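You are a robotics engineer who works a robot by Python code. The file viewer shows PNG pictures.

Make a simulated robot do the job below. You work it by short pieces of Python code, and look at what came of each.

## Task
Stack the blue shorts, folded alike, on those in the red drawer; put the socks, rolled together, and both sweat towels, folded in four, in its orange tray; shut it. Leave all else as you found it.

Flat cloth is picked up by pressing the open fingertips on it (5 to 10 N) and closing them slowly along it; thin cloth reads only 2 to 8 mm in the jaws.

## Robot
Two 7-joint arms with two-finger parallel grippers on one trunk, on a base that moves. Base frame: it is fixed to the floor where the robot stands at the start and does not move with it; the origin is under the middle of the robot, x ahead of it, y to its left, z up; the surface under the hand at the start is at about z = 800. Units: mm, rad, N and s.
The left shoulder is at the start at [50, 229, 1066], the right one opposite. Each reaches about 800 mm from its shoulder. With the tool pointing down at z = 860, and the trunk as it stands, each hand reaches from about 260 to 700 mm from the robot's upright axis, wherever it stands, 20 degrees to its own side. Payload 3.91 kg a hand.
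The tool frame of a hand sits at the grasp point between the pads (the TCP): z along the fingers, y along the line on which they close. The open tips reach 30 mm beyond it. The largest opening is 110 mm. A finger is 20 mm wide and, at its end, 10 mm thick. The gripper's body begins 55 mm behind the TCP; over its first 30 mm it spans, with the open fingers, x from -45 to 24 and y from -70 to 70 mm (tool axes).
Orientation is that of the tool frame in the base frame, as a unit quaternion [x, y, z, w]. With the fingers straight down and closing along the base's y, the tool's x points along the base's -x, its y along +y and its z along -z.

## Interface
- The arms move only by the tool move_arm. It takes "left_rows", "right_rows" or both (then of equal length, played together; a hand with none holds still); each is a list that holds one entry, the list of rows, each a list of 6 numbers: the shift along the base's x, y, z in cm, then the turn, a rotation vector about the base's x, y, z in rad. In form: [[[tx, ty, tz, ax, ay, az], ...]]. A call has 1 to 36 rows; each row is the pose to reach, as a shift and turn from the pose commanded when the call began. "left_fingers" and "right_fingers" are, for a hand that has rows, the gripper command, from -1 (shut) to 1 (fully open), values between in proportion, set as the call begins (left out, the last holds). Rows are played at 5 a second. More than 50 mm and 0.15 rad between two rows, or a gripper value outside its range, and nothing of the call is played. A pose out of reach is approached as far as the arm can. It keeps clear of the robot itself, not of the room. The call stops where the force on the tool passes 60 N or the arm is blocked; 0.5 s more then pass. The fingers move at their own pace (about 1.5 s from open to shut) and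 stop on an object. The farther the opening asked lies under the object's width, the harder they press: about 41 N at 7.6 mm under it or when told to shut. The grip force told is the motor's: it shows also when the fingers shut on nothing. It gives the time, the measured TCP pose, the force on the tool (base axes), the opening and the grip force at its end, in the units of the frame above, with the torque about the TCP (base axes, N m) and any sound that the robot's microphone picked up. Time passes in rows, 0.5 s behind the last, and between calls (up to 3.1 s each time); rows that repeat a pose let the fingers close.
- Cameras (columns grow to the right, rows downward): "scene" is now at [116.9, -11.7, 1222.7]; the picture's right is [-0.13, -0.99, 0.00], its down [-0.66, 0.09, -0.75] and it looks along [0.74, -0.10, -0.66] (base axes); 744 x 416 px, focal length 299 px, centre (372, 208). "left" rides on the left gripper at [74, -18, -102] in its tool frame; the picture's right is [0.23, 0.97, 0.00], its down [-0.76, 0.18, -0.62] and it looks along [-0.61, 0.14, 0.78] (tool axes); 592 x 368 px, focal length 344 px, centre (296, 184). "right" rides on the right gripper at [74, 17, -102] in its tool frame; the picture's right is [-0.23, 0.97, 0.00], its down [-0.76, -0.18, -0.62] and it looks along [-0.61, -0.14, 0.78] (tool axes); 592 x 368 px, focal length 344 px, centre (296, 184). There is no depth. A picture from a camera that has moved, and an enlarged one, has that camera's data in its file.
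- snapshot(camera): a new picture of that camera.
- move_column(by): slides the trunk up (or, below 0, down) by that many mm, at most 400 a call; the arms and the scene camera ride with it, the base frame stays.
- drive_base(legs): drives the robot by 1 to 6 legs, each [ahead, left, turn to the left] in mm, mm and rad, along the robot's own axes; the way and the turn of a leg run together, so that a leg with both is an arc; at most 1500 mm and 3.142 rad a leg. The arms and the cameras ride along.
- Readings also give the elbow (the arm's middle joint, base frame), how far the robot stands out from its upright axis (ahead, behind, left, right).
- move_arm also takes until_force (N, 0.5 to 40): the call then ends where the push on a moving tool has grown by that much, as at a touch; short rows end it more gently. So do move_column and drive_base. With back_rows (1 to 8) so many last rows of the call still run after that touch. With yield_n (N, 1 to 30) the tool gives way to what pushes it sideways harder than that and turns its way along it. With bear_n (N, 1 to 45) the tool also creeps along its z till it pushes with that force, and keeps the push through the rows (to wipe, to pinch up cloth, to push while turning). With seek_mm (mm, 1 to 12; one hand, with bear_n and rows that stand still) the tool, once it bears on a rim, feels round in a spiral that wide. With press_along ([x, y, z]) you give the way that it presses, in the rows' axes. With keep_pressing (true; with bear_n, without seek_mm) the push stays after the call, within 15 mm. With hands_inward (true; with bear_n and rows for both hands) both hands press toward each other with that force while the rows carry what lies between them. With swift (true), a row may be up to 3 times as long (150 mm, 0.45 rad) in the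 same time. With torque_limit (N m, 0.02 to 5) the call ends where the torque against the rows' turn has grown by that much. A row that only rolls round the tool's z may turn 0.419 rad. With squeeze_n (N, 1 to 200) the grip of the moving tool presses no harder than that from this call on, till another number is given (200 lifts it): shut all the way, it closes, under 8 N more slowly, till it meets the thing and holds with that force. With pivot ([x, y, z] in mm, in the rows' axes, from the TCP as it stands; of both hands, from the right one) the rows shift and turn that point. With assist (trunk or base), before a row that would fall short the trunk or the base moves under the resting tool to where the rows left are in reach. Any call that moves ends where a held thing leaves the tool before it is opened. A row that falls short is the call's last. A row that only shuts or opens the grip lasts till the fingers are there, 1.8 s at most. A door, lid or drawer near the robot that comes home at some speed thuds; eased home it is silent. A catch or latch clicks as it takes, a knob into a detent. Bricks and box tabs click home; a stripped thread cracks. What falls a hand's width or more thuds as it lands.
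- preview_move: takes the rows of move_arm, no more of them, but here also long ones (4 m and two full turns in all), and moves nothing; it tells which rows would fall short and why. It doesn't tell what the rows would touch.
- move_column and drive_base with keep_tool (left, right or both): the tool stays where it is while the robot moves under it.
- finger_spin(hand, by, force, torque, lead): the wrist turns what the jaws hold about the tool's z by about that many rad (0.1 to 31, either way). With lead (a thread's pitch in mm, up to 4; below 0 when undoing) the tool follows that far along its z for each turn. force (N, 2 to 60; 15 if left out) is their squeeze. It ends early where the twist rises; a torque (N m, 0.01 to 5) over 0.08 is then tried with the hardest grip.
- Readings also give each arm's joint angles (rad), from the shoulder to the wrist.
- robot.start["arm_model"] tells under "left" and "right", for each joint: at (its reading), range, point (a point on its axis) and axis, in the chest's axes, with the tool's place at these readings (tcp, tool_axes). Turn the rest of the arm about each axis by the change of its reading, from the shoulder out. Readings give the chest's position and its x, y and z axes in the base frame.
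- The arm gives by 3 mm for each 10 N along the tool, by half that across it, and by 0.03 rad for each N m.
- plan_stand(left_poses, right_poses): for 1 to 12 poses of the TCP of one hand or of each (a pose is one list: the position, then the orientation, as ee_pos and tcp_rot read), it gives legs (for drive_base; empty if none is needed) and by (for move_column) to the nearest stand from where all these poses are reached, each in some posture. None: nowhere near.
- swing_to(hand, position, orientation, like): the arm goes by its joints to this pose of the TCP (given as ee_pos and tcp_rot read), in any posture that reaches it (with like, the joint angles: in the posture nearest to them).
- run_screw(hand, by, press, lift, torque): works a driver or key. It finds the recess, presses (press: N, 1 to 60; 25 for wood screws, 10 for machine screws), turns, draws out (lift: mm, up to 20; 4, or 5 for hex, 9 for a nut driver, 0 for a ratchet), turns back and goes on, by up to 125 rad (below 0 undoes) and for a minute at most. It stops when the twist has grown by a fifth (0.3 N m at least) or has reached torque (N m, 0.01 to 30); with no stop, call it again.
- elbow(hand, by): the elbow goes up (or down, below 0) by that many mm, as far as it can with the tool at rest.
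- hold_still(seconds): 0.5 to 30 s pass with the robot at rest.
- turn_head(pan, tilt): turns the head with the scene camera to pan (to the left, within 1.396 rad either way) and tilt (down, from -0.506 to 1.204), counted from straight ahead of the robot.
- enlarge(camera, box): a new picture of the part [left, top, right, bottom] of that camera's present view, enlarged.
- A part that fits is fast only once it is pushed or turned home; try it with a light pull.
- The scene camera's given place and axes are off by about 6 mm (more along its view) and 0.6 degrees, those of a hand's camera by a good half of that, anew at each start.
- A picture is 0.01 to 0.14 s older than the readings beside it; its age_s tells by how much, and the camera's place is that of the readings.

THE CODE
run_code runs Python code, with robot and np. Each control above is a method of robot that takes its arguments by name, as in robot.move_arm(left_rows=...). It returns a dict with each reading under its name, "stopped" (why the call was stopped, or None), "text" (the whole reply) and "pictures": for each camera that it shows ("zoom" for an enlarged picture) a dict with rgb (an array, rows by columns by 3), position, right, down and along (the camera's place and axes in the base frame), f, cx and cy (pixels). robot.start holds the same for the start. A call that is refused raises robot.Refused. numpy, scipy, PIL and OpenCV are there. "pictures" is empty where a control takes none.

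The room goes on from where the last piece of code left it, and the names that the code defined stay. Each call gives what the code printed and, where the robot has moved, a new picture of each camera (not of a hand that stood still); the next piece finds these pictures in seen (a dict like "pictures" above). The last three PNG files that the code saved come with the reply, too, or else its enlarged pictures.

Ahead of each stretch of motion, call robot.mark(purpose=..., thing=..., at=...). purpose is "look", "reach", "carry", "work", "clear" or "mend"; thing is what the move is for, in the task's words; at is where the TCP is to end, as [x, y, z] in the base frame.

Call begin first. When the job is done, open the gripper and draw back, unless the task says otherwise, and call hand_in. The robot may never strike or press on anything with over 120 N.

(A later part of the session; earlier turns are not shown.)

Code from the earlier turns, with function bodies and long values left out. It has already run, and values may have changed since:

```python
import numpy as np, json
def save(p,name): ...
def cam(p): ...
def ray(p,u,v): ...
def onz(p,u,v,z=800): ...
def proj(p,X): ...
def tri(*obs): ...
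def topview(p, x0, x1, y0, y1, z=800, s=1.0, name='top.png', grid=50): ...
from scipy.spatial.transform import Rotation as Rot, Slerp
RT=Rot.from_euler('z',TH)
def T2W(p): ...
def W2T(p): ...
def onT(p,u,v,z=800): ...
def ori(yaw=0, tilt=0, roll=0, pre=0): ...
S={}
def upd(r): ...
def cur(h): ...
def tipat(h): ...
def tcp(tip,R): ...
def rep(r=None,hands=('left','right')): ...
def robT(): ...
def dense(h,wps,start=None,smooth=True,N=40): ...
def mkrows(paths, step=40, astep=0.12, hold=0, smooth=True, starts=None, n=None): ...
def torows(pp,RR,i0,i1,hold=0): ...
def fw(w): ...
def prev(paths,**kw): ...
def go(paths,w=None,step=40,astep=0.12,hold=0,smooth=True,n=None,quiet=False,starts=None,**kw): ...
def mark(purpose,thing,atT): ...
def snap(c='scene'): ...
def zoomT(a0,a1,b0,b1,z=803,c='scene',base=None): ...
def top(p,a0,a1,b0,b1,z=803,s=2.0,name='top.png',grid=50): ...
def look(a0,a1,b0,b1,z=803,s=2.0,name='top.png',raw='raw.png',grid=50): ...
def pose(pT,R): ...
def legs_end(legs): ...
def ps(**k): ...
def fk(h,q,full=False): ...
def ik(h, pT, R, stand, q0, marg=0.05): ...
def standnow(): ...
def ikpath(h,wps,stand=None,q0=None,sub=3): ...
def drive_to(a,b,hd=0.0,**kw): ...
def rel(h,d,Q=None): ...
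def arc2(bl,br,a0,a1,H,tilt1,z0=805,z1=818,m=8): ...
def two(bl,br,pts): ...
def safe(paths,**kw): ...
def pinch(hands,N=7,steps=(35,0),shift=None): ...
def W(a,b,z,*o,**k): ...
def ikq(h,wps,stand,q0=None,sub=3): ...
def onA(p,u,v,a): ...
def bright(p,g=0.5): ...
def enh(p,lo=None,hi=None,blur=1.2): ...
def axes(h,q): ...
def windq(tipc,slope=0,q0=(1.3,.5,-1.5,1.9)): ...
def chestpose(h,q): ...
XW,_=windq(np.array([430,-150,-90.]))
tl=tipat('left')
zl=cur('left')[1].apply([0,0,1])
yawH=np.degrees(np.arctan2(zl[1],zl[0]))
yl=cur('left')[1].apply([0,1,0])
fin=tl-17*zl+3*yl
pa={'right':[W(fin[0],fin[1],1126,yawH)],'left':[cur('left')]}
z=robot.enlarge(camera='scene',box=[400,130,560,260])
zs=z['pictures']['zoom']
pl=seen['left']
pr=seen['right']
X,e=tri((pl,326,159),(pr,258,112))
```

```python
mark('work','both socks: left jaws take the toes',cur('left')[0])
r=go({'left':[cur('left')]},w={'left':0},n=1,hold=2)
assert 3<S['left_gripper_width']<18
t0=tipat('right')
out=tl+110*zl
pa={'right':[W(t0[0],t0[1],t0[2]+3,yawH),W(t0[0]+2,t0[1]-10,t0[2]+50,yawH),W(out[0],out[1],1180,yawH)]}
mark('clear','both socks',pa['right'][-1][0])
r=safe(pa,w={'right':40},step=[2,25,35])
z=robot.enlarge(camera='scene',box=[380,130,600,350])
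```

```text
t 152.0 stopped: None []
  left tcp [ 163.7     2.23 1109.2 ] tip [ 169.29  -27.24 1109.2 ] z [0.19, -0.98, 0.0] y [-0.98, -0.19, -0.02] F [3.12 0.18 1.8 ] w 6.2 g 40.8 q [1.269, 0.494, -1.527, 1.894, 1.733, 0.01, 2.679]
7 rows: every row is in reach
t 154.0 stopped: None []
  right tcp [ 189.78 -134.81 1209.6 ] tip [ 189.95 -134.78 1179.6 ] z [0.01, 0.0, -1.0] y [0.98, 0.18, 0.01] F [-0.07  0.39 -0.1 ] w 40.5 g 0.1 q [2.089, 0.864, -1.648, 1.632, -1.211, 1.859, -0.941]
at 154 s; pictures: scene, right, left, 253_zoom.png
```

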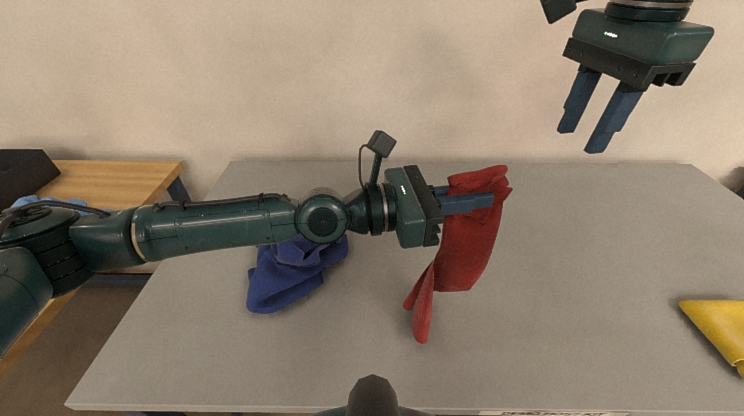

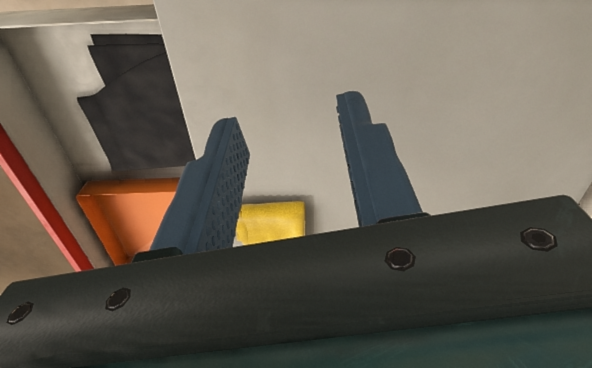

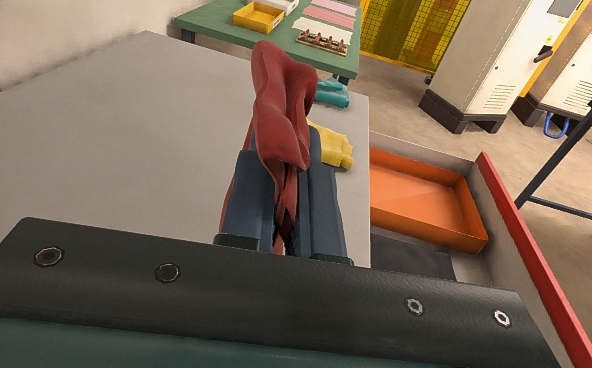

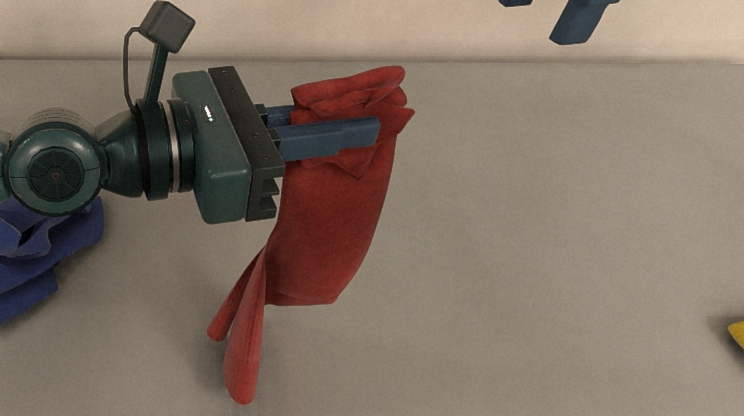

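```python
def spin(q5,q7,X=None):
    X=XW if X is None else X
    qs=np.r_[X,q5,0.0,q7]; pos,qu=chestpose('left',qs)
    mark('work','both socks: roll them up',W2T(pos))
    r=upd(robot.swing_to(hand='left',position=pos,orientation=qu,like=[float(v) for v in qs])); rep(r,('left',)); return r
r=spin(-0.4,0.1)
z=robot.enlarge(camera='scene',box=[380,130,600,350])
```

```text
Traceback (most recent call last):
  File "code63", line 6, in <module>
    r=spin(-0.4,0.1)
  File "code63", line 5, in spin
    r=upd(robot.swing_to(hand='left',position=pos,orientation=qu,like=[float(v) for v in qs])); rep(r,('left',)); return r
          ~~~~~~~~~~~~~~^^^^^^^^^^^^^^^^^^^^^^^^^^^^^^^^^^^^^^^^^^^^^^^^^^^^^^^^^^^^^^^^^^^^^
Refused: it found no way there; nothing moved
at 154 s; pictures: scene
```

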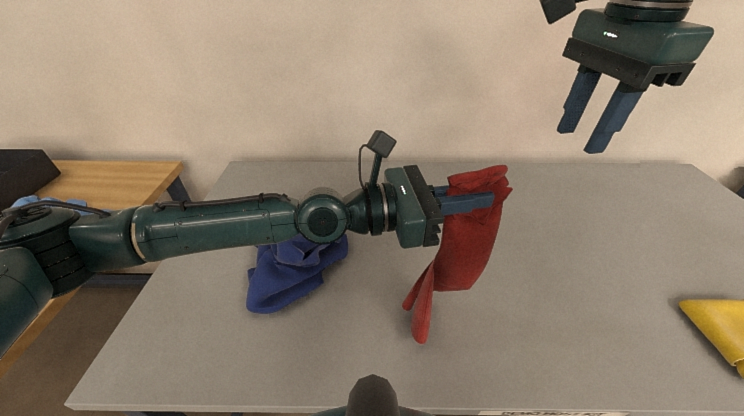

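```python
q=S['left_joint angles']; print(q)
for d in (2.8,2.0,1.2):
    try:
        r=spin(q[4]-d,q[6]); print('ok',d); break
    except robot.Refused as e: print(d,e)
z=robot.enlarge(camera='scene',box=[380,130,600,350])
```

```text
[1.264, 0.494, -1.52, 1.895, 1.73, 0.003, 2.679]
t 158.4 stopped: None []
  left tcp [ 163.11    2.63 1110.3 ] tip [ 168.71  -26.84 1110.15] z [0.19, -0.98, -0.01] y [0.93, 0.18, -0.32] F [-0.19 -1.16  1.9 ] w 5.8 g 40.9 q [1.269, 0.496, -1.52, 1.899, -0.059, -0.005, 1.676]
ok 2.8
at 159 s; pictures: scene, left, 258_zoom.png
```

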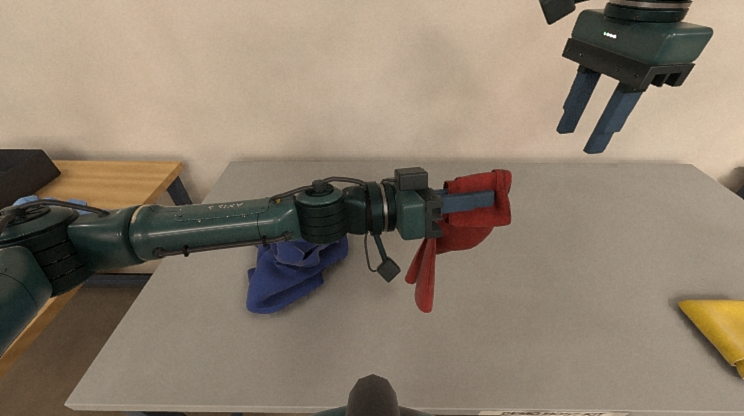

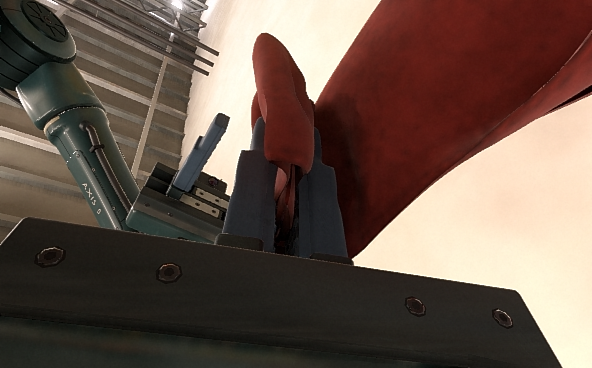

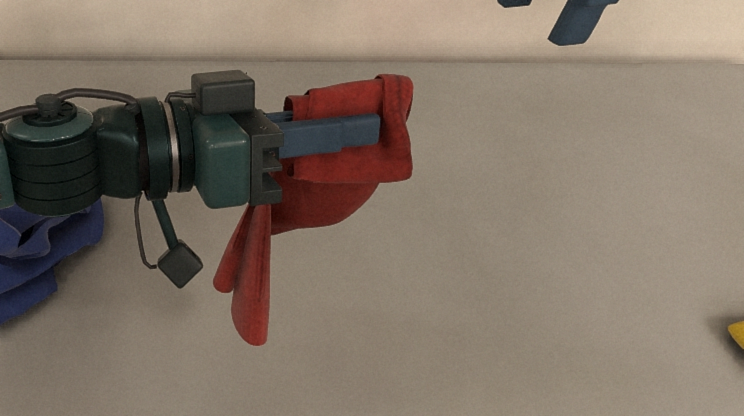

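```python
X10,c=windq(np.array([430,-150,-100.]),-10,XW); print(X10,c)
q=S['left_joint angles']
r=spin(q[4]-1.1,q[6]-1.7,X10)
z=robot.enlarge(camera='scene',box=[380,130,600,350])
pr=snap('right'); 
```

```text
[ 1.55  0.48 -1.75  1.89] 8.703360145542974e-27
Traceback (most recent call last):
  File "code65", line 3, in <module>
    r=spin(q[4]-1.1,q[6]-1.7,X10)
  File "code63", line 5, in spin
    r=upd(robot.swing_to(hand='left',position=pos,orientation=qu,like=[float(v) for v in qs])); rep(r,('left',)); return r
          ~~~~~~~~~~~~~~^^^^^^^^^^^^^^^^^^^^^^^^^^^^^^^^^^^^^^^^^^^^^^^^^^^^^^^^^^^^^^^^^^^^^
Refused: it found no way there; nothing moved
at 159 s; pictures: scene
```

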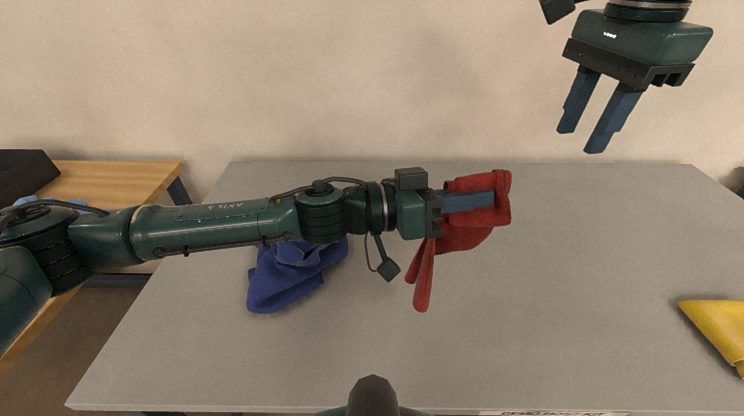

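```python
pL,QL=cur('left'); zl=QL.apply([0,0,1])
def rollpath(ang,dip=0,dpos=(0,0,0),m=None):
    pL,QL=cur('left'); tL=tipat('left'); zl=QL.apply([0,0,1]); ax=np.cross([0,0,1],zl); ax/=np.linalg.norm(ax)
    m=m or int(np.ceil(abs(ang)/0.7)); out=[]
    for i in range(1,m+1):
        s=i/m; Q=Rot.from_rotvec(ax*np.radians(dip)*s)*QL*Rot.from_rotvec([0,0,ang*s])
        out.append((tcp(tL+np.array(dpos)*s,Q),Q))
    return out
for ang in (2.8,4.5,5.5,6.5,7.2):
    m=int(np.ceil(ang/0.4))
    rows=[[0,0,0]+[float(v) for v in RT.apply((Rot.from_rotvec(zl*ang*i/m)).as_rotvec())] for i in range(1,m+1)]
    try: print(ang,robot.preview_move(left_rows=[rows])['text'])
    except robot.Refused as e: print(ang,'refused',e)
```

```text
2.8 every row is in reach
4.5 every row is in reach
5.5 every row is in reach
6.5 every row is in reach
7.2 every row is in reach
at 162 s; pictures: scene
```

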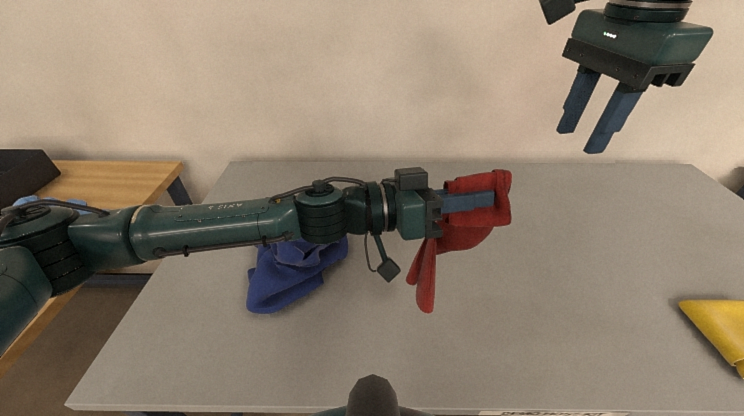

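```python
def qpath(X1,d5,d7,m=8):
    q0=np.array(S['left_joint angles']); q1=np.r_[X1,q0[4]+d5,0,q0[6]+d7]; out=[]
    def tp(q):
        pos,qu=chestpose('left',q); return W2T(pos),RT.inv()*Rot.from_quat(qu)
    p00,Q00=tp(q0); pc,Qc=cur('left'); dp=pc-p00
    for i in range(1,m+1):
        p_,Q_=tp(q0+(q1-q0)*i/m); out.append((p_+dp,Q_))
    return out
pa={'left':qpath(X10,-1.0,-1.65)}
mark('work','both socks: roll them up',pa['left'][-1][0])
r=safe(pa,astep=0.14)
z=robot.enlarge(camera='scene',box=[380,130,600,350])
```

```text
21 rows: every row is in reach
t 167.0 stopped: None []
  left tcp [ 164.69    1.81 1104.6 ] tip [ 169.17  -27.39 1099.38] z [0.15, -0.97, -0.17] y [-0.8, -0.22, 0.56] F [-0.23 -0.96  1.9 ] w 5.8 g 41.5 q [1.529, 0.478, -1.726, 1.885, -1.295, 0.023, 0.243]
at 167 s; pictures: scene, left, 270_zoom.png
```

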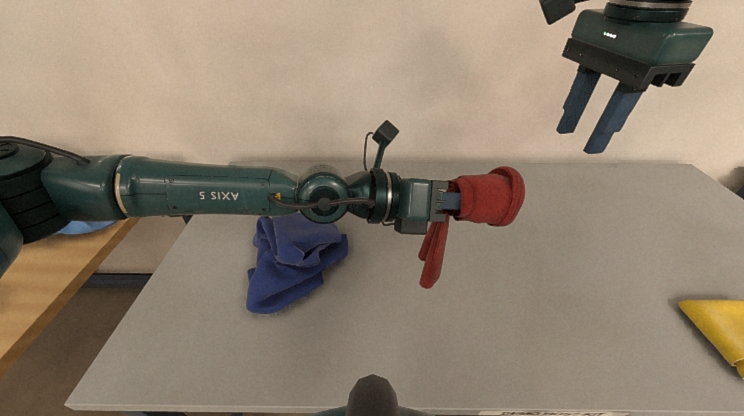

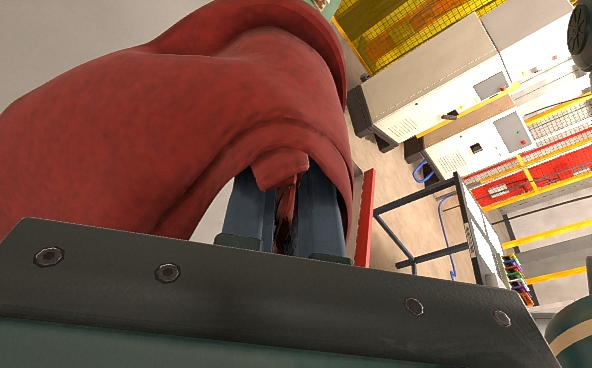

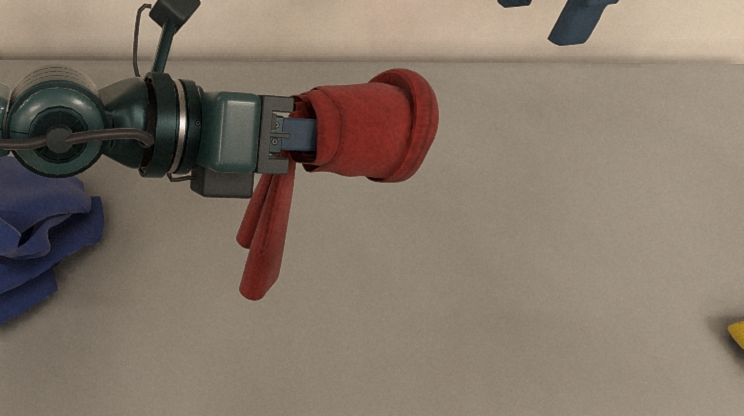

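```python
X14,c=windq(np.array([430,-150,-104.]),-13,X10)
pa={'left':qpath(X14,-0.8,-1.55)}
mark('work','both socks: roll them up',pa['left'][-1][0])
r=safe(pa,astep=0.14)
z=robot.enlarge(camera='scene',box=[380,130,600,350])
```

```text
18 rows: every row is in reach
t 171.3 stopped: None []
  left tcp [ 164.28    1.32 1103.4 ] tip [ 168.58  -27.6  1096.71] z [0.14, -0.96, -0.22] y [0.21, 0.25, -0.95] F [-0.01 -1.02  1.8 ] w 5.8 g 40.9 q [1.923, 0.337, -2.155, 1.883, -1.489, -0.304, -1.702]
at 171 s; pictures: scene, left, 274_zoom.png
```

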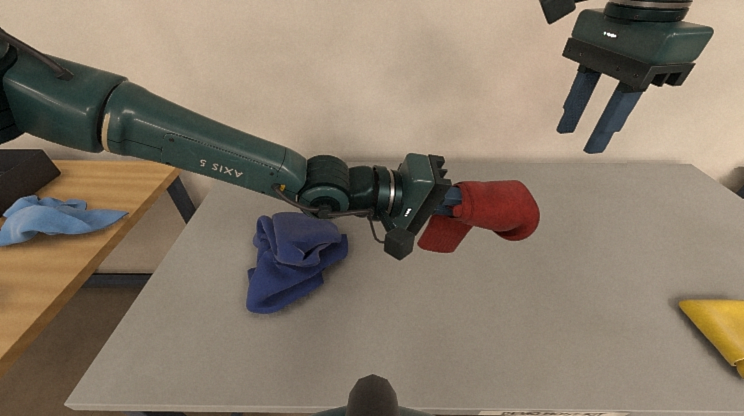

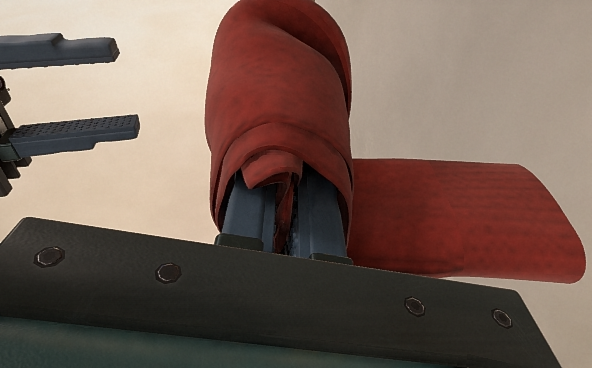

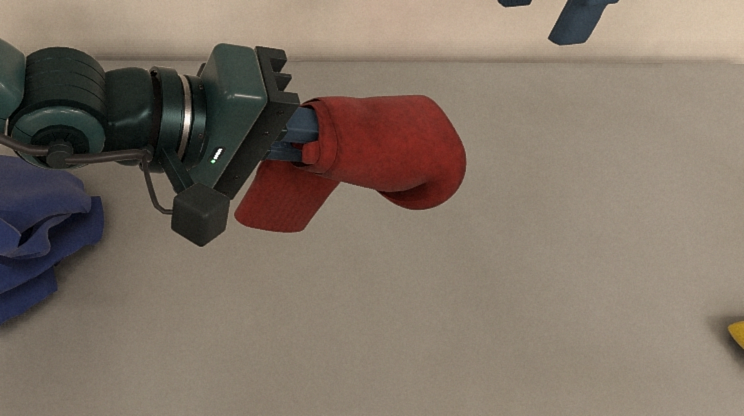

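```python
for ang in (1.2,1.8,2.1,2.3,2.5):
    print(ang,end=' '); prev({'left':rollpath(ang)},astep=0.14)
q0=np.array(S['left_joint angles'])
# back onto the straight-wrist family while spinning
for ang in (2.0,2.3):
    print('q',ang,end=' '); prev({'left':qpath(X14,-1.25,-(ang-1.25+0.2))},astep=0.14)
```

```text
1.2 9 rows: every row is in reach
1.8 13 rows: every row is in reach
2.1 15 rows: every row is in reach
2.3 17 rows: every row is in reach
2.5 18 rows: every row is in reach
q 2.0 15 rows: every row is in reach
q 2.3 17 rows: every row is in reach
at 172 s; pictures: scene
```

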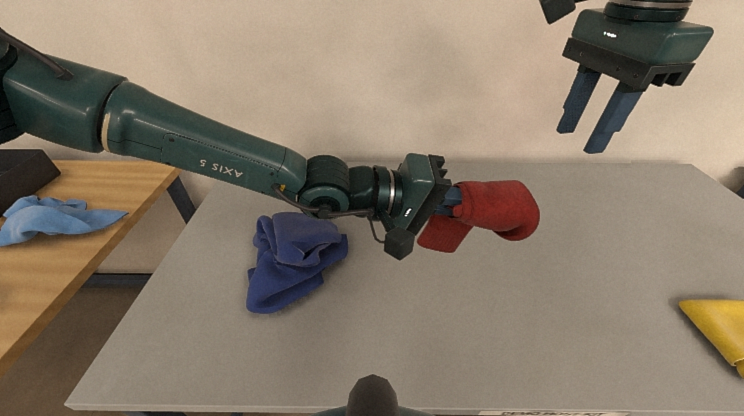

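```python
pa={'left':rollpath(2.4)}
mark('work','both socks: roll them up',pa['left'][-1][0])
r=safe(pa,astep=0.14)
z=robot.enlarge(camera='scene',box=[400,140,580,280])
print(r['text'][-600:])
```

```text
18 rows: every row is in reach
t 176.2 stopped: None []
  left tcp [ 164.      1.17 1103.2 ] tip [ 168.24  -27.79 1096.6 ] z [0.14, -0.97, -0.22] y [0.5, -0.12, 0.86] F [-0.13 -0.94  1.9 ] w 5.5 g 41.2 q [1.63, 0.456, -1.817, 1.881, -2.852, -0.012, -2.951]
8, 0.706, 0.001, 0.003]
right_contact_force: [0.2, 0.3, 0.0]
right_wrist_torque: [-0.04, 0.02, 0.01]
right_gripper_width: 40.5
right_grip_force: 0.2
right_joint angles: [2.089, 0.862, -1.648, 1.634, -1.213, 1.859, -0.937]
right_elbow: [347.1, -320.1, 1306.9]
left joints allow a turn about the tool's z of: [0.0, -6.283]
trunk travel left (down, up): [-421.0, 82.0]
robot x, y, heading: [191.5, 166.5, -0.175]
stands out: [510.0, 300.0, 410.0, 520.0]
chest position: [192.6, 166.5, 1200.4]
chest axes: [[0.9838, -0.1792, 0.0], [0.1792, 0.9838, 0.0001], [0.0, 0.0, 1.0]]
head pan, tilt: [0.002, 0.721]
at 176 s; pictures: scene, left, 286_zoom.png
```

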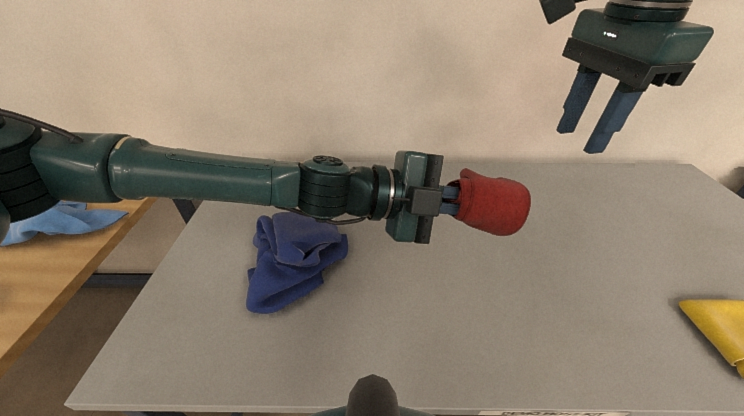

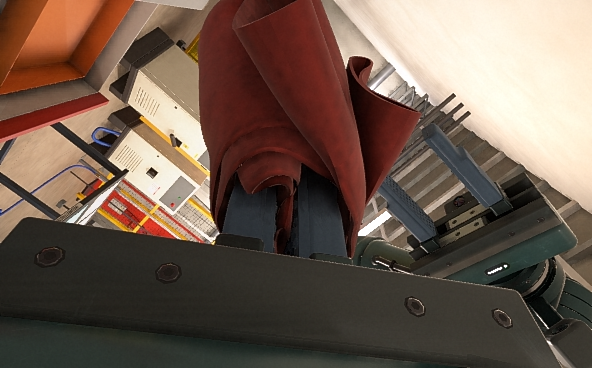

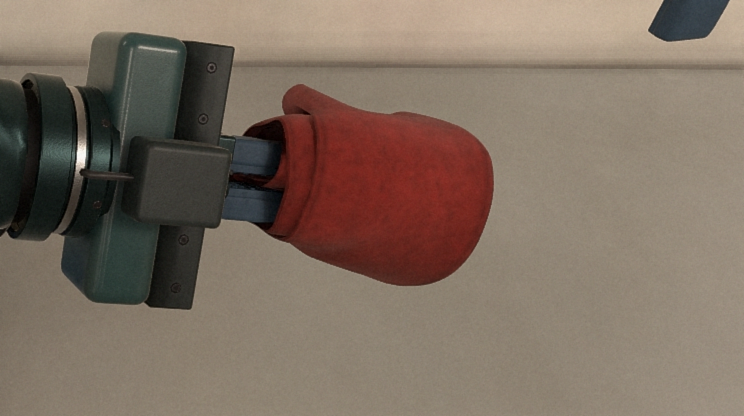

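```python
zs=z['pictures']['zoom']; tl=tipat('left'); zl=cur('left')[1].apply([0,0,1])
def onplane(p,u,v,P0,n):
    o,d=ray(p,u,v); o=W2T(o); d=RT.inv().apply(d); return o+d*((P0-o)@n)/(d@n)
n=W2T(zs['position'])-tl; n-=zl*(n@zl); n/=np.linalg.norm(n); up=np.cross(n,zl)
for uv in [(492,180),(250,128),(312,118),(292,240),(420,115),(415,285),(295,85)]:
    X=onplane(zs,*uv,tl,n)-tl; print(uv,'along',round(X@zl),'across',round(X@up))
print(proj(zs,T2W(tl)))
yawH=np.degrees(np.arctan2(zl[1],zl[0]))
g=tl+15*zl; Qg=ori(yawH,-13); zg=Qg.apply([0,0,1])
ikpath('right',[(tcp(g-60*zg,Qg),Qg),(tcp(g+28*zg,Qg),Qg),(tcp(g+28*zg+80*zl,Qg),Qg),W(130,-280,950,-40,0,15),W(115,-370,860,0,0,42),W(115,-370,828,0,0,48)])
```

```text
(492, 180) along 75 across 7
(250, 128) along -54 across 19
(312, 118) along -24 across 27
(292, 240) along -28 across -29
(420, 115) along 31 across 34
(415, 285) along 40 across -46
(295, 85) along -35 across 40
[352.79 181.59]
right [ 173.  -62. 1181.] err 0.0 0.000 [2.0, 0.85, -1.61, 1.74, -1.08, 1.64, -0.76] elbow [  -8. -327. 1291.]
right [ 170.  -43. 1095.] err 0.0 0.000 [1.86, 0.86, -1.68, 1.86, -1.21, 1.45, -0.71] elbow [   1. -328. 1261.]
right [ 182. -120. 1078.] err 0.0 0.000 [1.83, 1.03, -1.71, 1.82, -1.24, 1.49, -0.92] elbow [ -36. -362. 1244.]
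right [ 125. -286.  979.] err 0.0 0.000 [1.7, 1.58, -1.82, 1.96, -1.49, 1.23, -2.08] elbow [-190. -419. 1198.]
right [ 115. -390.  882.] err 43.9 0.349 [0.01, 1.01, 0.22, 1.42, -1.57, 1.75, -2.95] elbow [-185. -374. 1040.]
right [ 115. -392.  848.] err 53.5 0.425 [0.01, 0.95, 0.21, 1.36, -1.57, 1.72, -2.95] elbow [-186. -364. 1024.]
at 176 s; pictures: none, as the robot has not moved
```

```python
base=[(tcp(g+28*zg+80*zl,Qg),Qg)]
for (a,b) in ((110,-370),(110,-280)):
  for yw in (-30,-50,-70,-90):
    for rl in (45,-45):
        wo,mg,Q=ikq('right',base+[W(a,b+40,930,(yw-80)/2,0,rl/2),W(a,b,830,yw,0,rl)],standnow(),sub=2); print((a,b),yw,rl,'%.1f %.2f'%(wo,mg),np.round(Q[-1],2).tolist())
```

```text
(110, -370) -30 45 51.1 0.05 [2.08, 1.79, -2.52, 1.6, -1.02, 0.88, -2.95]
(110, -370) -30 -45 0.0 0.31 [1.49, 0.96, -2.18, 1.52, -1.9, 1.63, -1.92]
(110, -370) -50 45 16.6 0.05 [1.97, 1.83, -2.52, 1.62, -0.85, 0.64, -2.95]
(110, -370) -50 -45 0.0 0.30 [1.44, 0.9, -2.12, 1.27, -1.68, 1.68, -1.84]
(110, -370) -70 45 0.1 0.05 [1.9, 1.89, -2.52, 1.76, -1.0, 0.32, -2.61]
(110, -370) -70 -45 0.0 0.26 [1.38, 0.85, -2.06, 1.0, -1.48, 1.74, -1.76]
(110, -370) -90 45 0.1 0.05 [1.82, 1.89, -2.52, 1.95, -2.68, 0.25, -0.7]
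(110, -370) -90 -45 0.0 0.20 [1.31, 0.81, -2.0, 0.73, -1.3, 1.81, -1.68]
(110, -280) -30 45 26.9 0.05 [1.91, 1.67, -2.52, 1.78, -0.93, 0.65, -2.95]
(110, -280) -30 -45 0.0 0.31 [1.49, 0.79, -2.17, 1.6, -1.79, 1.69, -1.71]
(110, -280) -50 45 0.7 0.05 [1.81, 1.73, -2.52, 1.85, -0.77, 0.36, -2.95]
(110, -280) -50 -45 0.0 0.28 [1.45, 0.77, -2.11, 1.39, -1.58, 1.73, -1.61]
(110, -280) -70 45 0.0 0.05 [1.75, 1.77, -2.52, 2.03, -2.46, 0.15, -1.07]
(110, -280) -70 -45 0.0 0.25 [1.4, 0.78, -2.05, 1.19, -1.4, 1.76, -1.51]
(110, -280) -90 45 21.8 0.05 [1.79, 1.78, -2.52, 2.16, -2.81, 0.47, -0.45]
(110, -280) -90 -45 0.0 0.24 [1.36, 0.81, -2.0, 1.04, -1.23, 1.77, -1.38]
at 176 s; pictures: none, as the robot has not moved
```

```python
g=tl+20*zl; Qg=ori(yawH,-19); zg=Qg.apply([0,0,1])
pa={'right':[(tcp(g-75*zg+15*zl,Qg),Qg),(tcp(g-30*zg,Qg),Qg)]}
mark('reach','rolled socks',tcp(g+30*zg,Qg))
r=safe(pa,w={'right':105},step=[22,20])
z=robot.enlarge(camera='scene',box=[400,110,600,280])
```

```text
6 rows: every row is in reach
t 178.2 stopped: None []
  right tcp [ 174.38  -66.48 1149.  ] tip [ 172.81  -56.78 1120.65] z [-0.05, 0.32, -0.94] y [0.99, 0.14, -0.01] F [0.14 0.33 0.2 ] w 105.0 g 0.2 q [1.895, 0.923, -1.587, 1.778, -1.079, 1.541, -0.806]
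at 178 s; pictures: scene, right, 290_zoom.png
```

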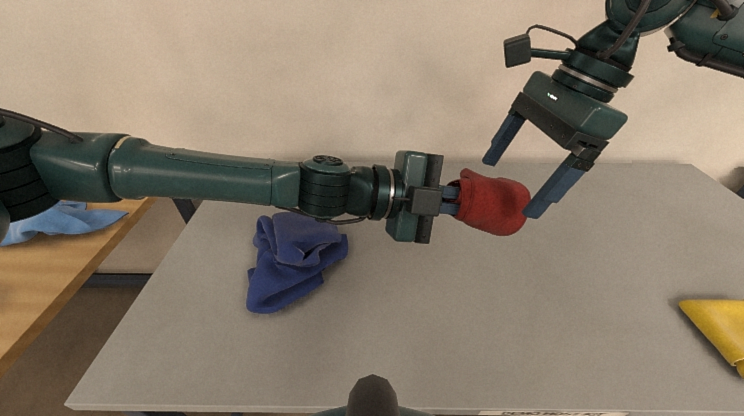

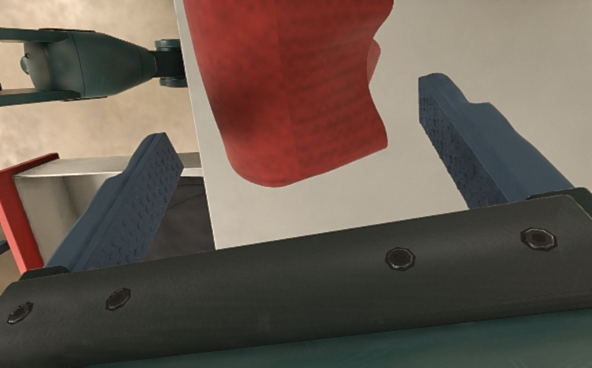

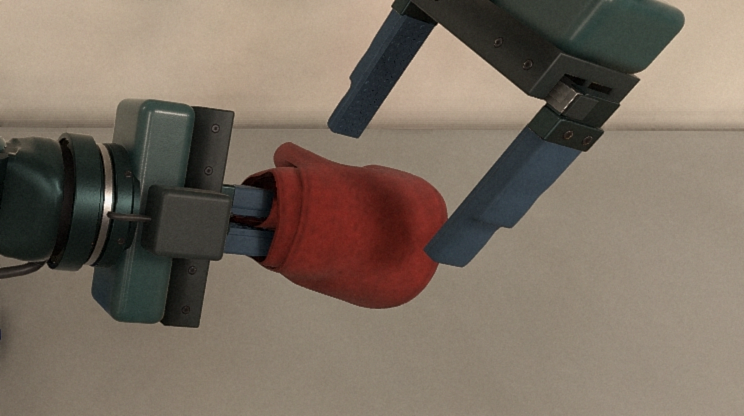

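```python
pr=seen['right']
for uv in [(275,186),(386,148),(280,60)]:
    print([round((onT(pr,*uv,zz)-tl)@zl) for zz in(1080,1100,1120)])
g=tl+17*zl
r=safe({'right':[(tcp(g+36*zg,Qg),Qg)]},step=20,until_force=6)
mark('work','rolled socks: pinch the roll',cur('right')[0])
r=go({'right':[cur('right')]},w={'right':0},n=1,hold=1,squeeze_n=15)
z=robot.enlarge(camera='scene',box=[400,110,600,280])
```

```text
[68, 57, 46]
[58, 49, 39]
[2, -2, -6]
4 rows: every row is in reach
t 181.4 stopped: None []
  right tcp [ 170.55  -41.97 1087.2 ] tip [ 169.2   -32.31 1058.83] z [-0.05, 0.32, -0.95] y [0.99, 0.15, 0.0] F [0.12 0.43 0.  ] w 105.0 g 0.1 q [1.808, 0.904, -1.658, 1.866, -1.175, 1.381, -0.773]
t 187.0 stopped: None []
  right tcp [ 169.78  -42.21 1087.  ] tip [ 168.31  -32.54 1058.64] z [-0.05, 0.32, -0.95] y [0.99, 0.15, -0.0] F [-3.91 -0.33  0.  ] w 38.5 g 12.4 q [1.806, 0.906, -1.656, 1.868, -1.175, 1.381, -0.768]
at 187 s; pictures: scene, right, 295_zoom.png
```

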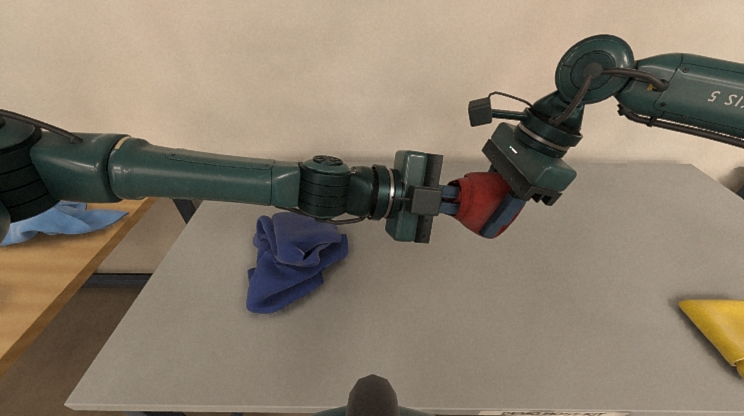

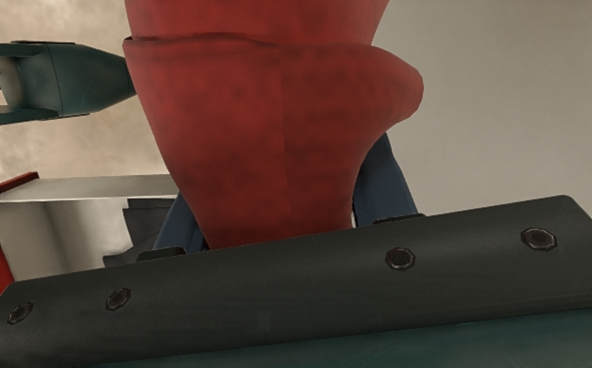

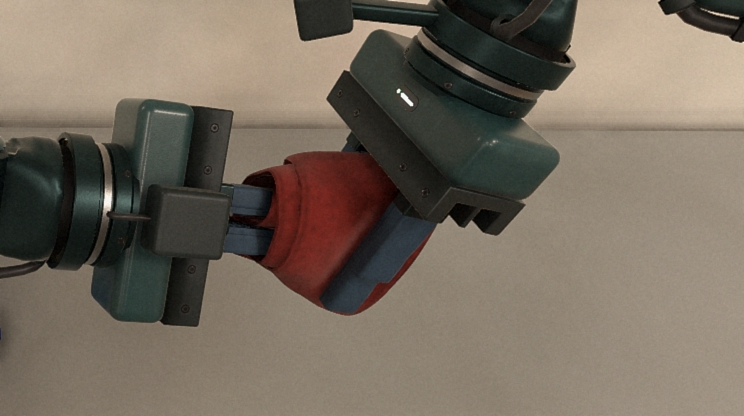

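```python
mark('work','rolled socks: draw the roll off the left fingers',cur('right')[0]+80*zl)
r=go({'left':[cur('left')]},w={'left':12},n=1,hold=1)
p0,Q0=cur('right')
r=safe({'right':[(p0+25*zl,Q0)]},step=6)
rep(None,('left',))
z=robot.enlarge(camera='scene',box=[400,110,600,280])
```

```text
t 187.5 stopped: None []
  left tcp [ 165.41    2.35 1104.7 ] tip [ 169.76  -26.58 1098.07] z [0.15, -0.96, -0.22] y [0.49, -0.12, 0.86] F [ 3.76 -0.51  1.5 ] w 10.5 g 0.0 q [1.635, 0.459, -1.819, 1.881, -2.855, -0.012, -2.955]
5 rows: every row is in reach
t 189.0 stopped: None []
  right tcp [ 174.13  -66.73 1081.6 ] tip [ 172.83  -57.02 1053.25] z [-0.04, 0.32, -0.95] y [0.99, 0.15, 0.0] F [-0.13  0.69  0.1 ] w 22.2 g 0.9 q [1.791, 0.962, -1.655, 1.855, -1.183, 1.398, -0.831]
  left tcp [ 163.65    1.41 1104.3 ] tip [ 167.76  -27.56 1097.65] z [0.14, -0.97, -0.22] y [0.5, -0.13, 0.86] F [ 0.13 -1.2   1.5 ] w 11.5 g 0.0 q [1.635, 0.456, -1.82, 1.883, -2.852, -0.016, -2.951]
at 189 s; pictures: scene, right, left, 300_zoom.png
```

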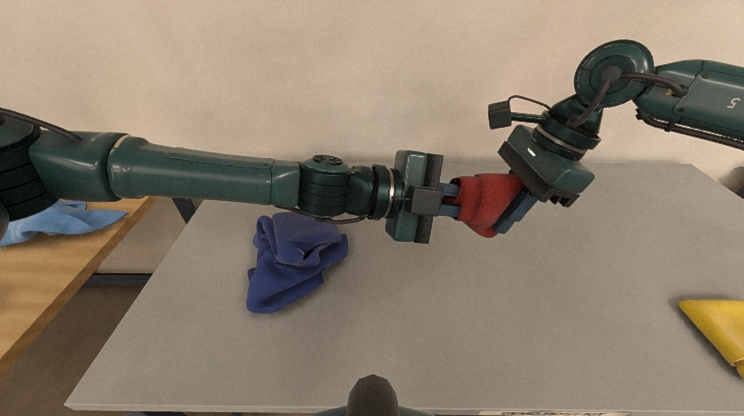

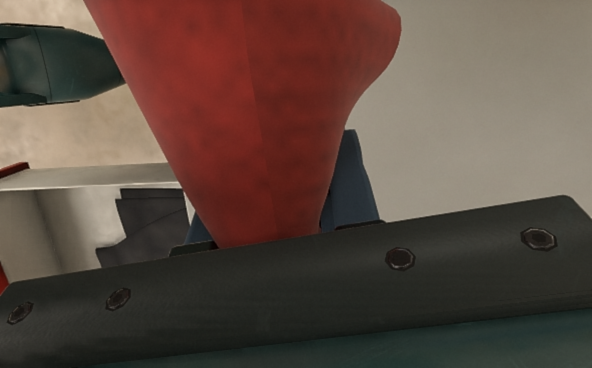

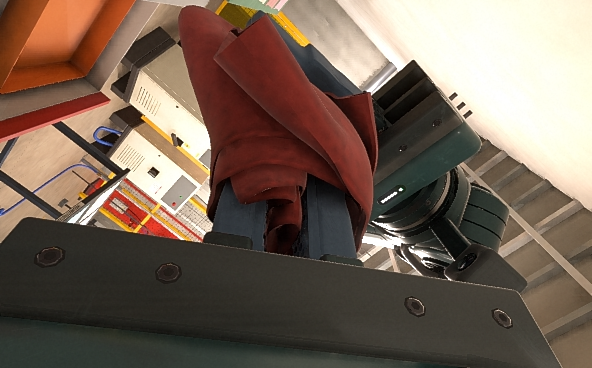

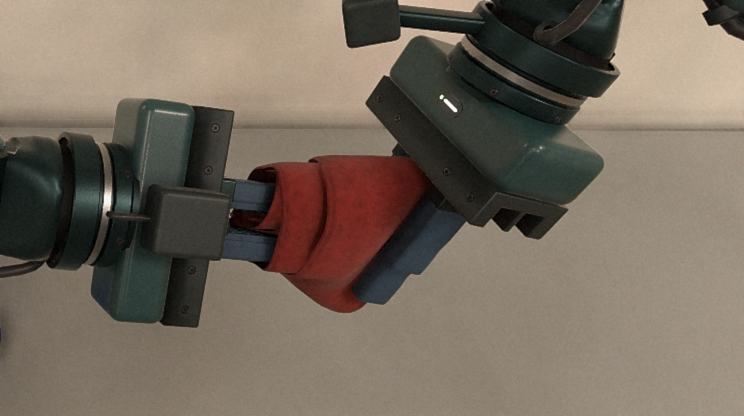

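```python
p1,Q1=cur('right')
mark('mend','rolled socks: grip the core too',p1-16*zl)
r=safe({'right':[(p1-16*zl,Q1)]},step=8)
r=go({'right':[cur('right')]},w={'right':0},n=1,hold=1,squeeze_n=200)
rep(None,('left',))
z=robot.enlarge(camera='scene',box=[400,110,600,280])
```

```text
2 rows: every row is in reach
t 190.1 stopped: None []
  right tcp [ 172.71  -53.87 1084.8 ] tip [ 171.39  -44.29 1056.4 ] z [-0.04, 0.32, -0.95] y [0.99, 0.14, 0.0] F [ 2.1  -7.85 -0.1 ] w 12.8 g 10.5 q [1.792, 0.93, -1.648, 1.861, -1.185, 1.396, -0.794]
t 191.0 stopped: None []
  right tcp [ 172.47  -53.71 1084.8 ] tip [ 171.09  -43.94 1056.47] z [-0.05, 0.33, -0.94] y [0.99, 0.14, 0.0] F [ 2.15 -8.65 -0.1 ] w 9.8 g 40.5 q [1.815, 0.93, -1.676, 1.859, -1.168, 1.381, -0.803]
  left tcp [ 163.86    4.6  1104.9 ] tip [ 168.02  -24.36 1098.28] z [0.14, -0.97, -0.22] y [0.5, -0.13, 0.86] F [-2.1   7.85  4.  ] w 11.5 g 0.1 q [1.641, 0.466, -1.822, 1.888, -2.852, -0.019, -2.951]
at 191 s; pictures: scene, right, left, 305_zoom.png
```

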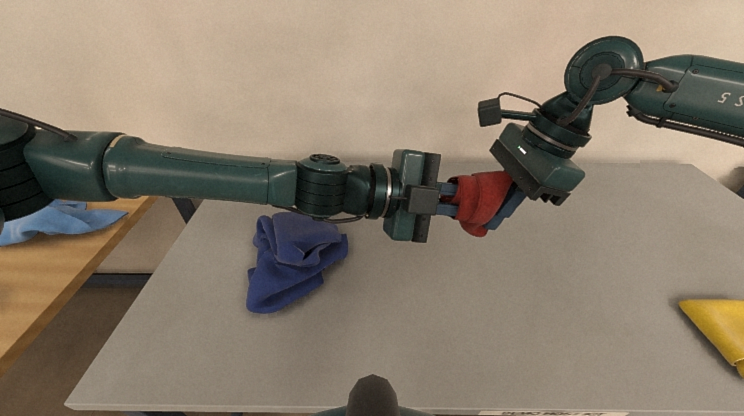

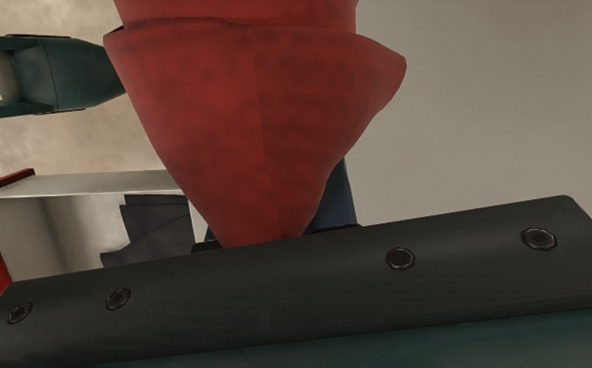

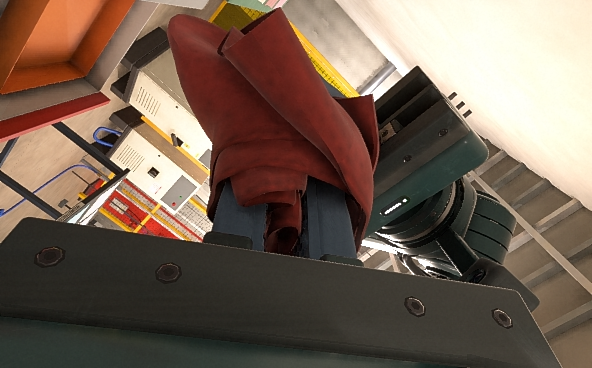

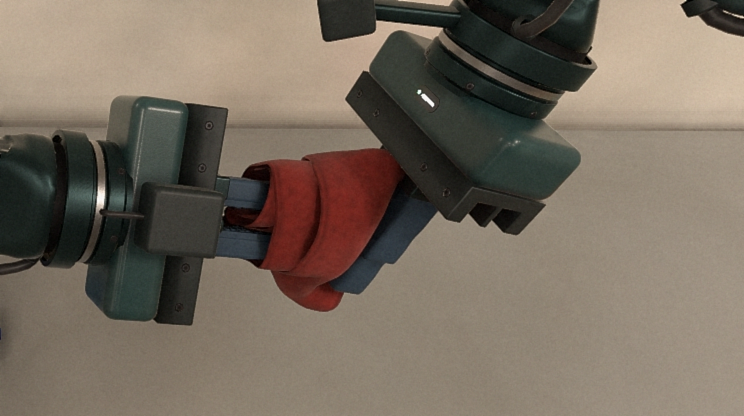

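```python
r=go({'right':[(p1-11*zl,Q1)]},w={'right':70},n=1,hold=3,starts={'right':(p1-16*zl,Q1)})
z1=robot.enlarge(camera='scene',box=[400,110,600,280])
pr=snap('right'); save(pr,'raw.png'); save(z1['pictures']['zoom'],'raw2.png')
```

```text
t 191.9 stopped: None []
  right tcp [ 172.49  -55.95 1084.6 ] tip [ 171.13  -46.33 1056.22] z [-0.05, 0.32, -0.95] y [0.99, 0.15, 0.0] F [-0.07  0.39 -0.1 ] w 69.8 g 0.0 q [1.817, 0.934, -1.676, 1.859, -1.169, 1.386, -0.803]
at 192 s; pictures: scene, right, left, raw.png, raw2.png
```

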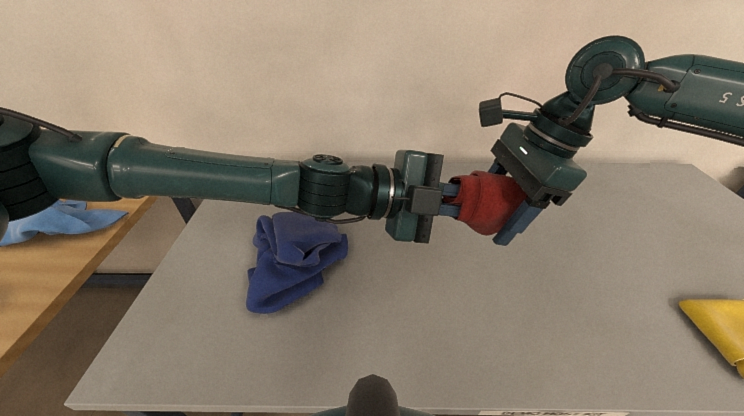

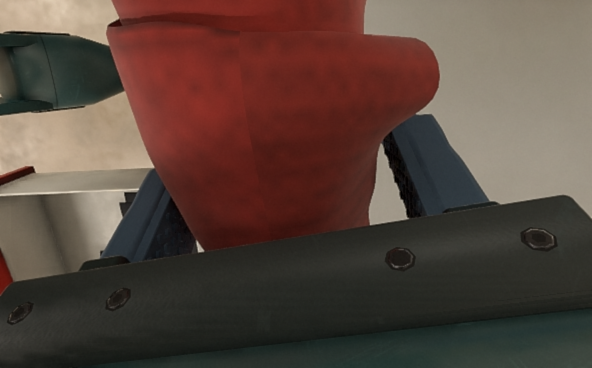

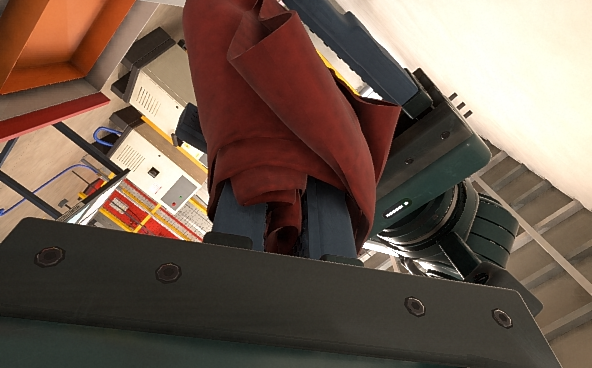

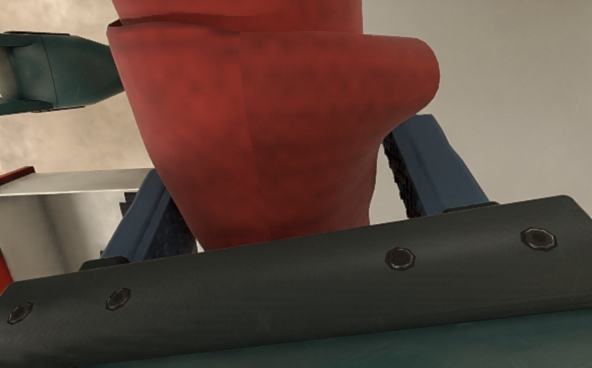

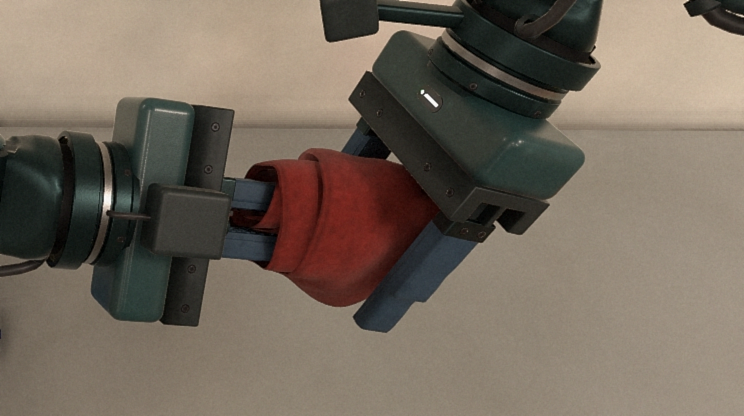

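```python
r=go({'right':[cur('right')]},w={'right':0},n=1,hold=1)
p2,Q2=cur('right')
mark('work','rolled socks: draw the roll off the left fingers',p2+80*zl)
r=safe({'right':[(p2+24*zl,Q2)]},step=6)
rep(None,('left',))
z=robot.enlarge(camera='scene',box=[400,110,600,280])
```

```text
t 194.4 stopped: None []
  right tcp [ 172.47  -56.36 1084.3 ] tip [ 171.18  -46.73 1055.92] z [-0.04, 0.32, -0.95] y [0.99, 0.15, 0.0] F [-1.87 -0.35 -0.1 ] w 13.5 g 40.6 q [1.815, 0.935, -1.676, 1.859, -1.171, 1.384, -0.806]
4 rows: every row is in reach
t 195.7 stopped: None []
  right tcp [ 176.42  -78.82 1078.8 ] tip [ 175.06  -69.2  1050.42] z [-0.05, 0.32, -0.95] y [0.99, 0.15, 0.0] F [-0.42  1.14  0.  ] w 12.8 g 39.3 q [1.799, 0.983, -1.676, 1.841, -1.176, 1.403, -0.869]
  left tcp [ 163.92    1.05 1104.3 ] tip [ 168.03  -27.91 1097.65] z [0.14, -0.97, -0.22] y [0.5, -0.13, 0.86] F [ 0.3  -1.57  1.6 ] w 11.8 g 0.0 q [1.637, 0.456, -1.82, 1.881, -2.85, -0.016, -2.951]
at 196 s; pictures: scene, right, 314_zoom.png
```

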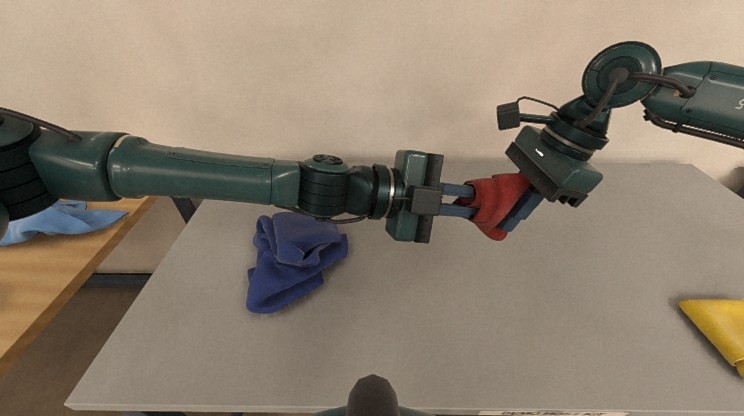

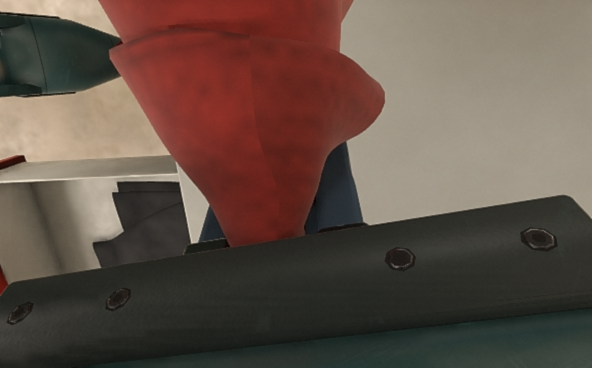

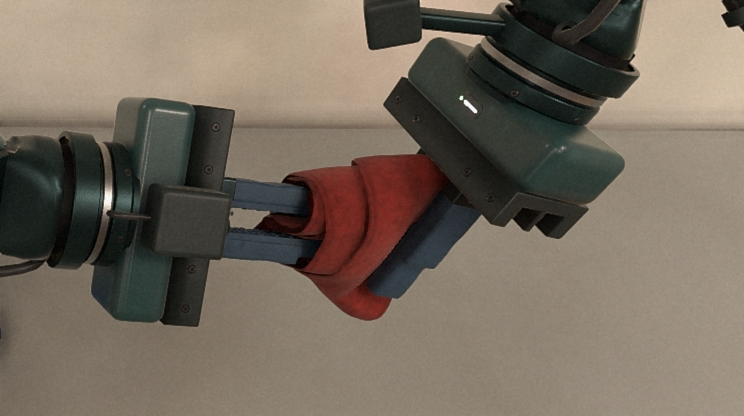

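```python
p3,Q3=cur('right')
r=safe({'right':[(p3+65*zl,Q3)]},step=12)
z=robot.enlarge(camera='scene',box=[440,130,620,300])
pl=snap('left'); save(pl,'raw.png'); save(z['pictures']['zoom'],'raw2.png')
```

```text
6 rows: every row is in reach
t 198.3 stopped: None []
  right tcp [ 185.24 -141.98 1064.6 ] tip [ 183.88 -132.37 1036.22] z [-0.05, 0.32, -0.95] y [0.99, 0.15, 0.0] F [-0.01  0.61  0.  ] w 12.8 g 39.3 q [1.758, 1.1, -1.67, 1.768, -1.189, 1.452, -1.051]
at 199 s; pictures: scene, right, raw.png, raw2.png
```

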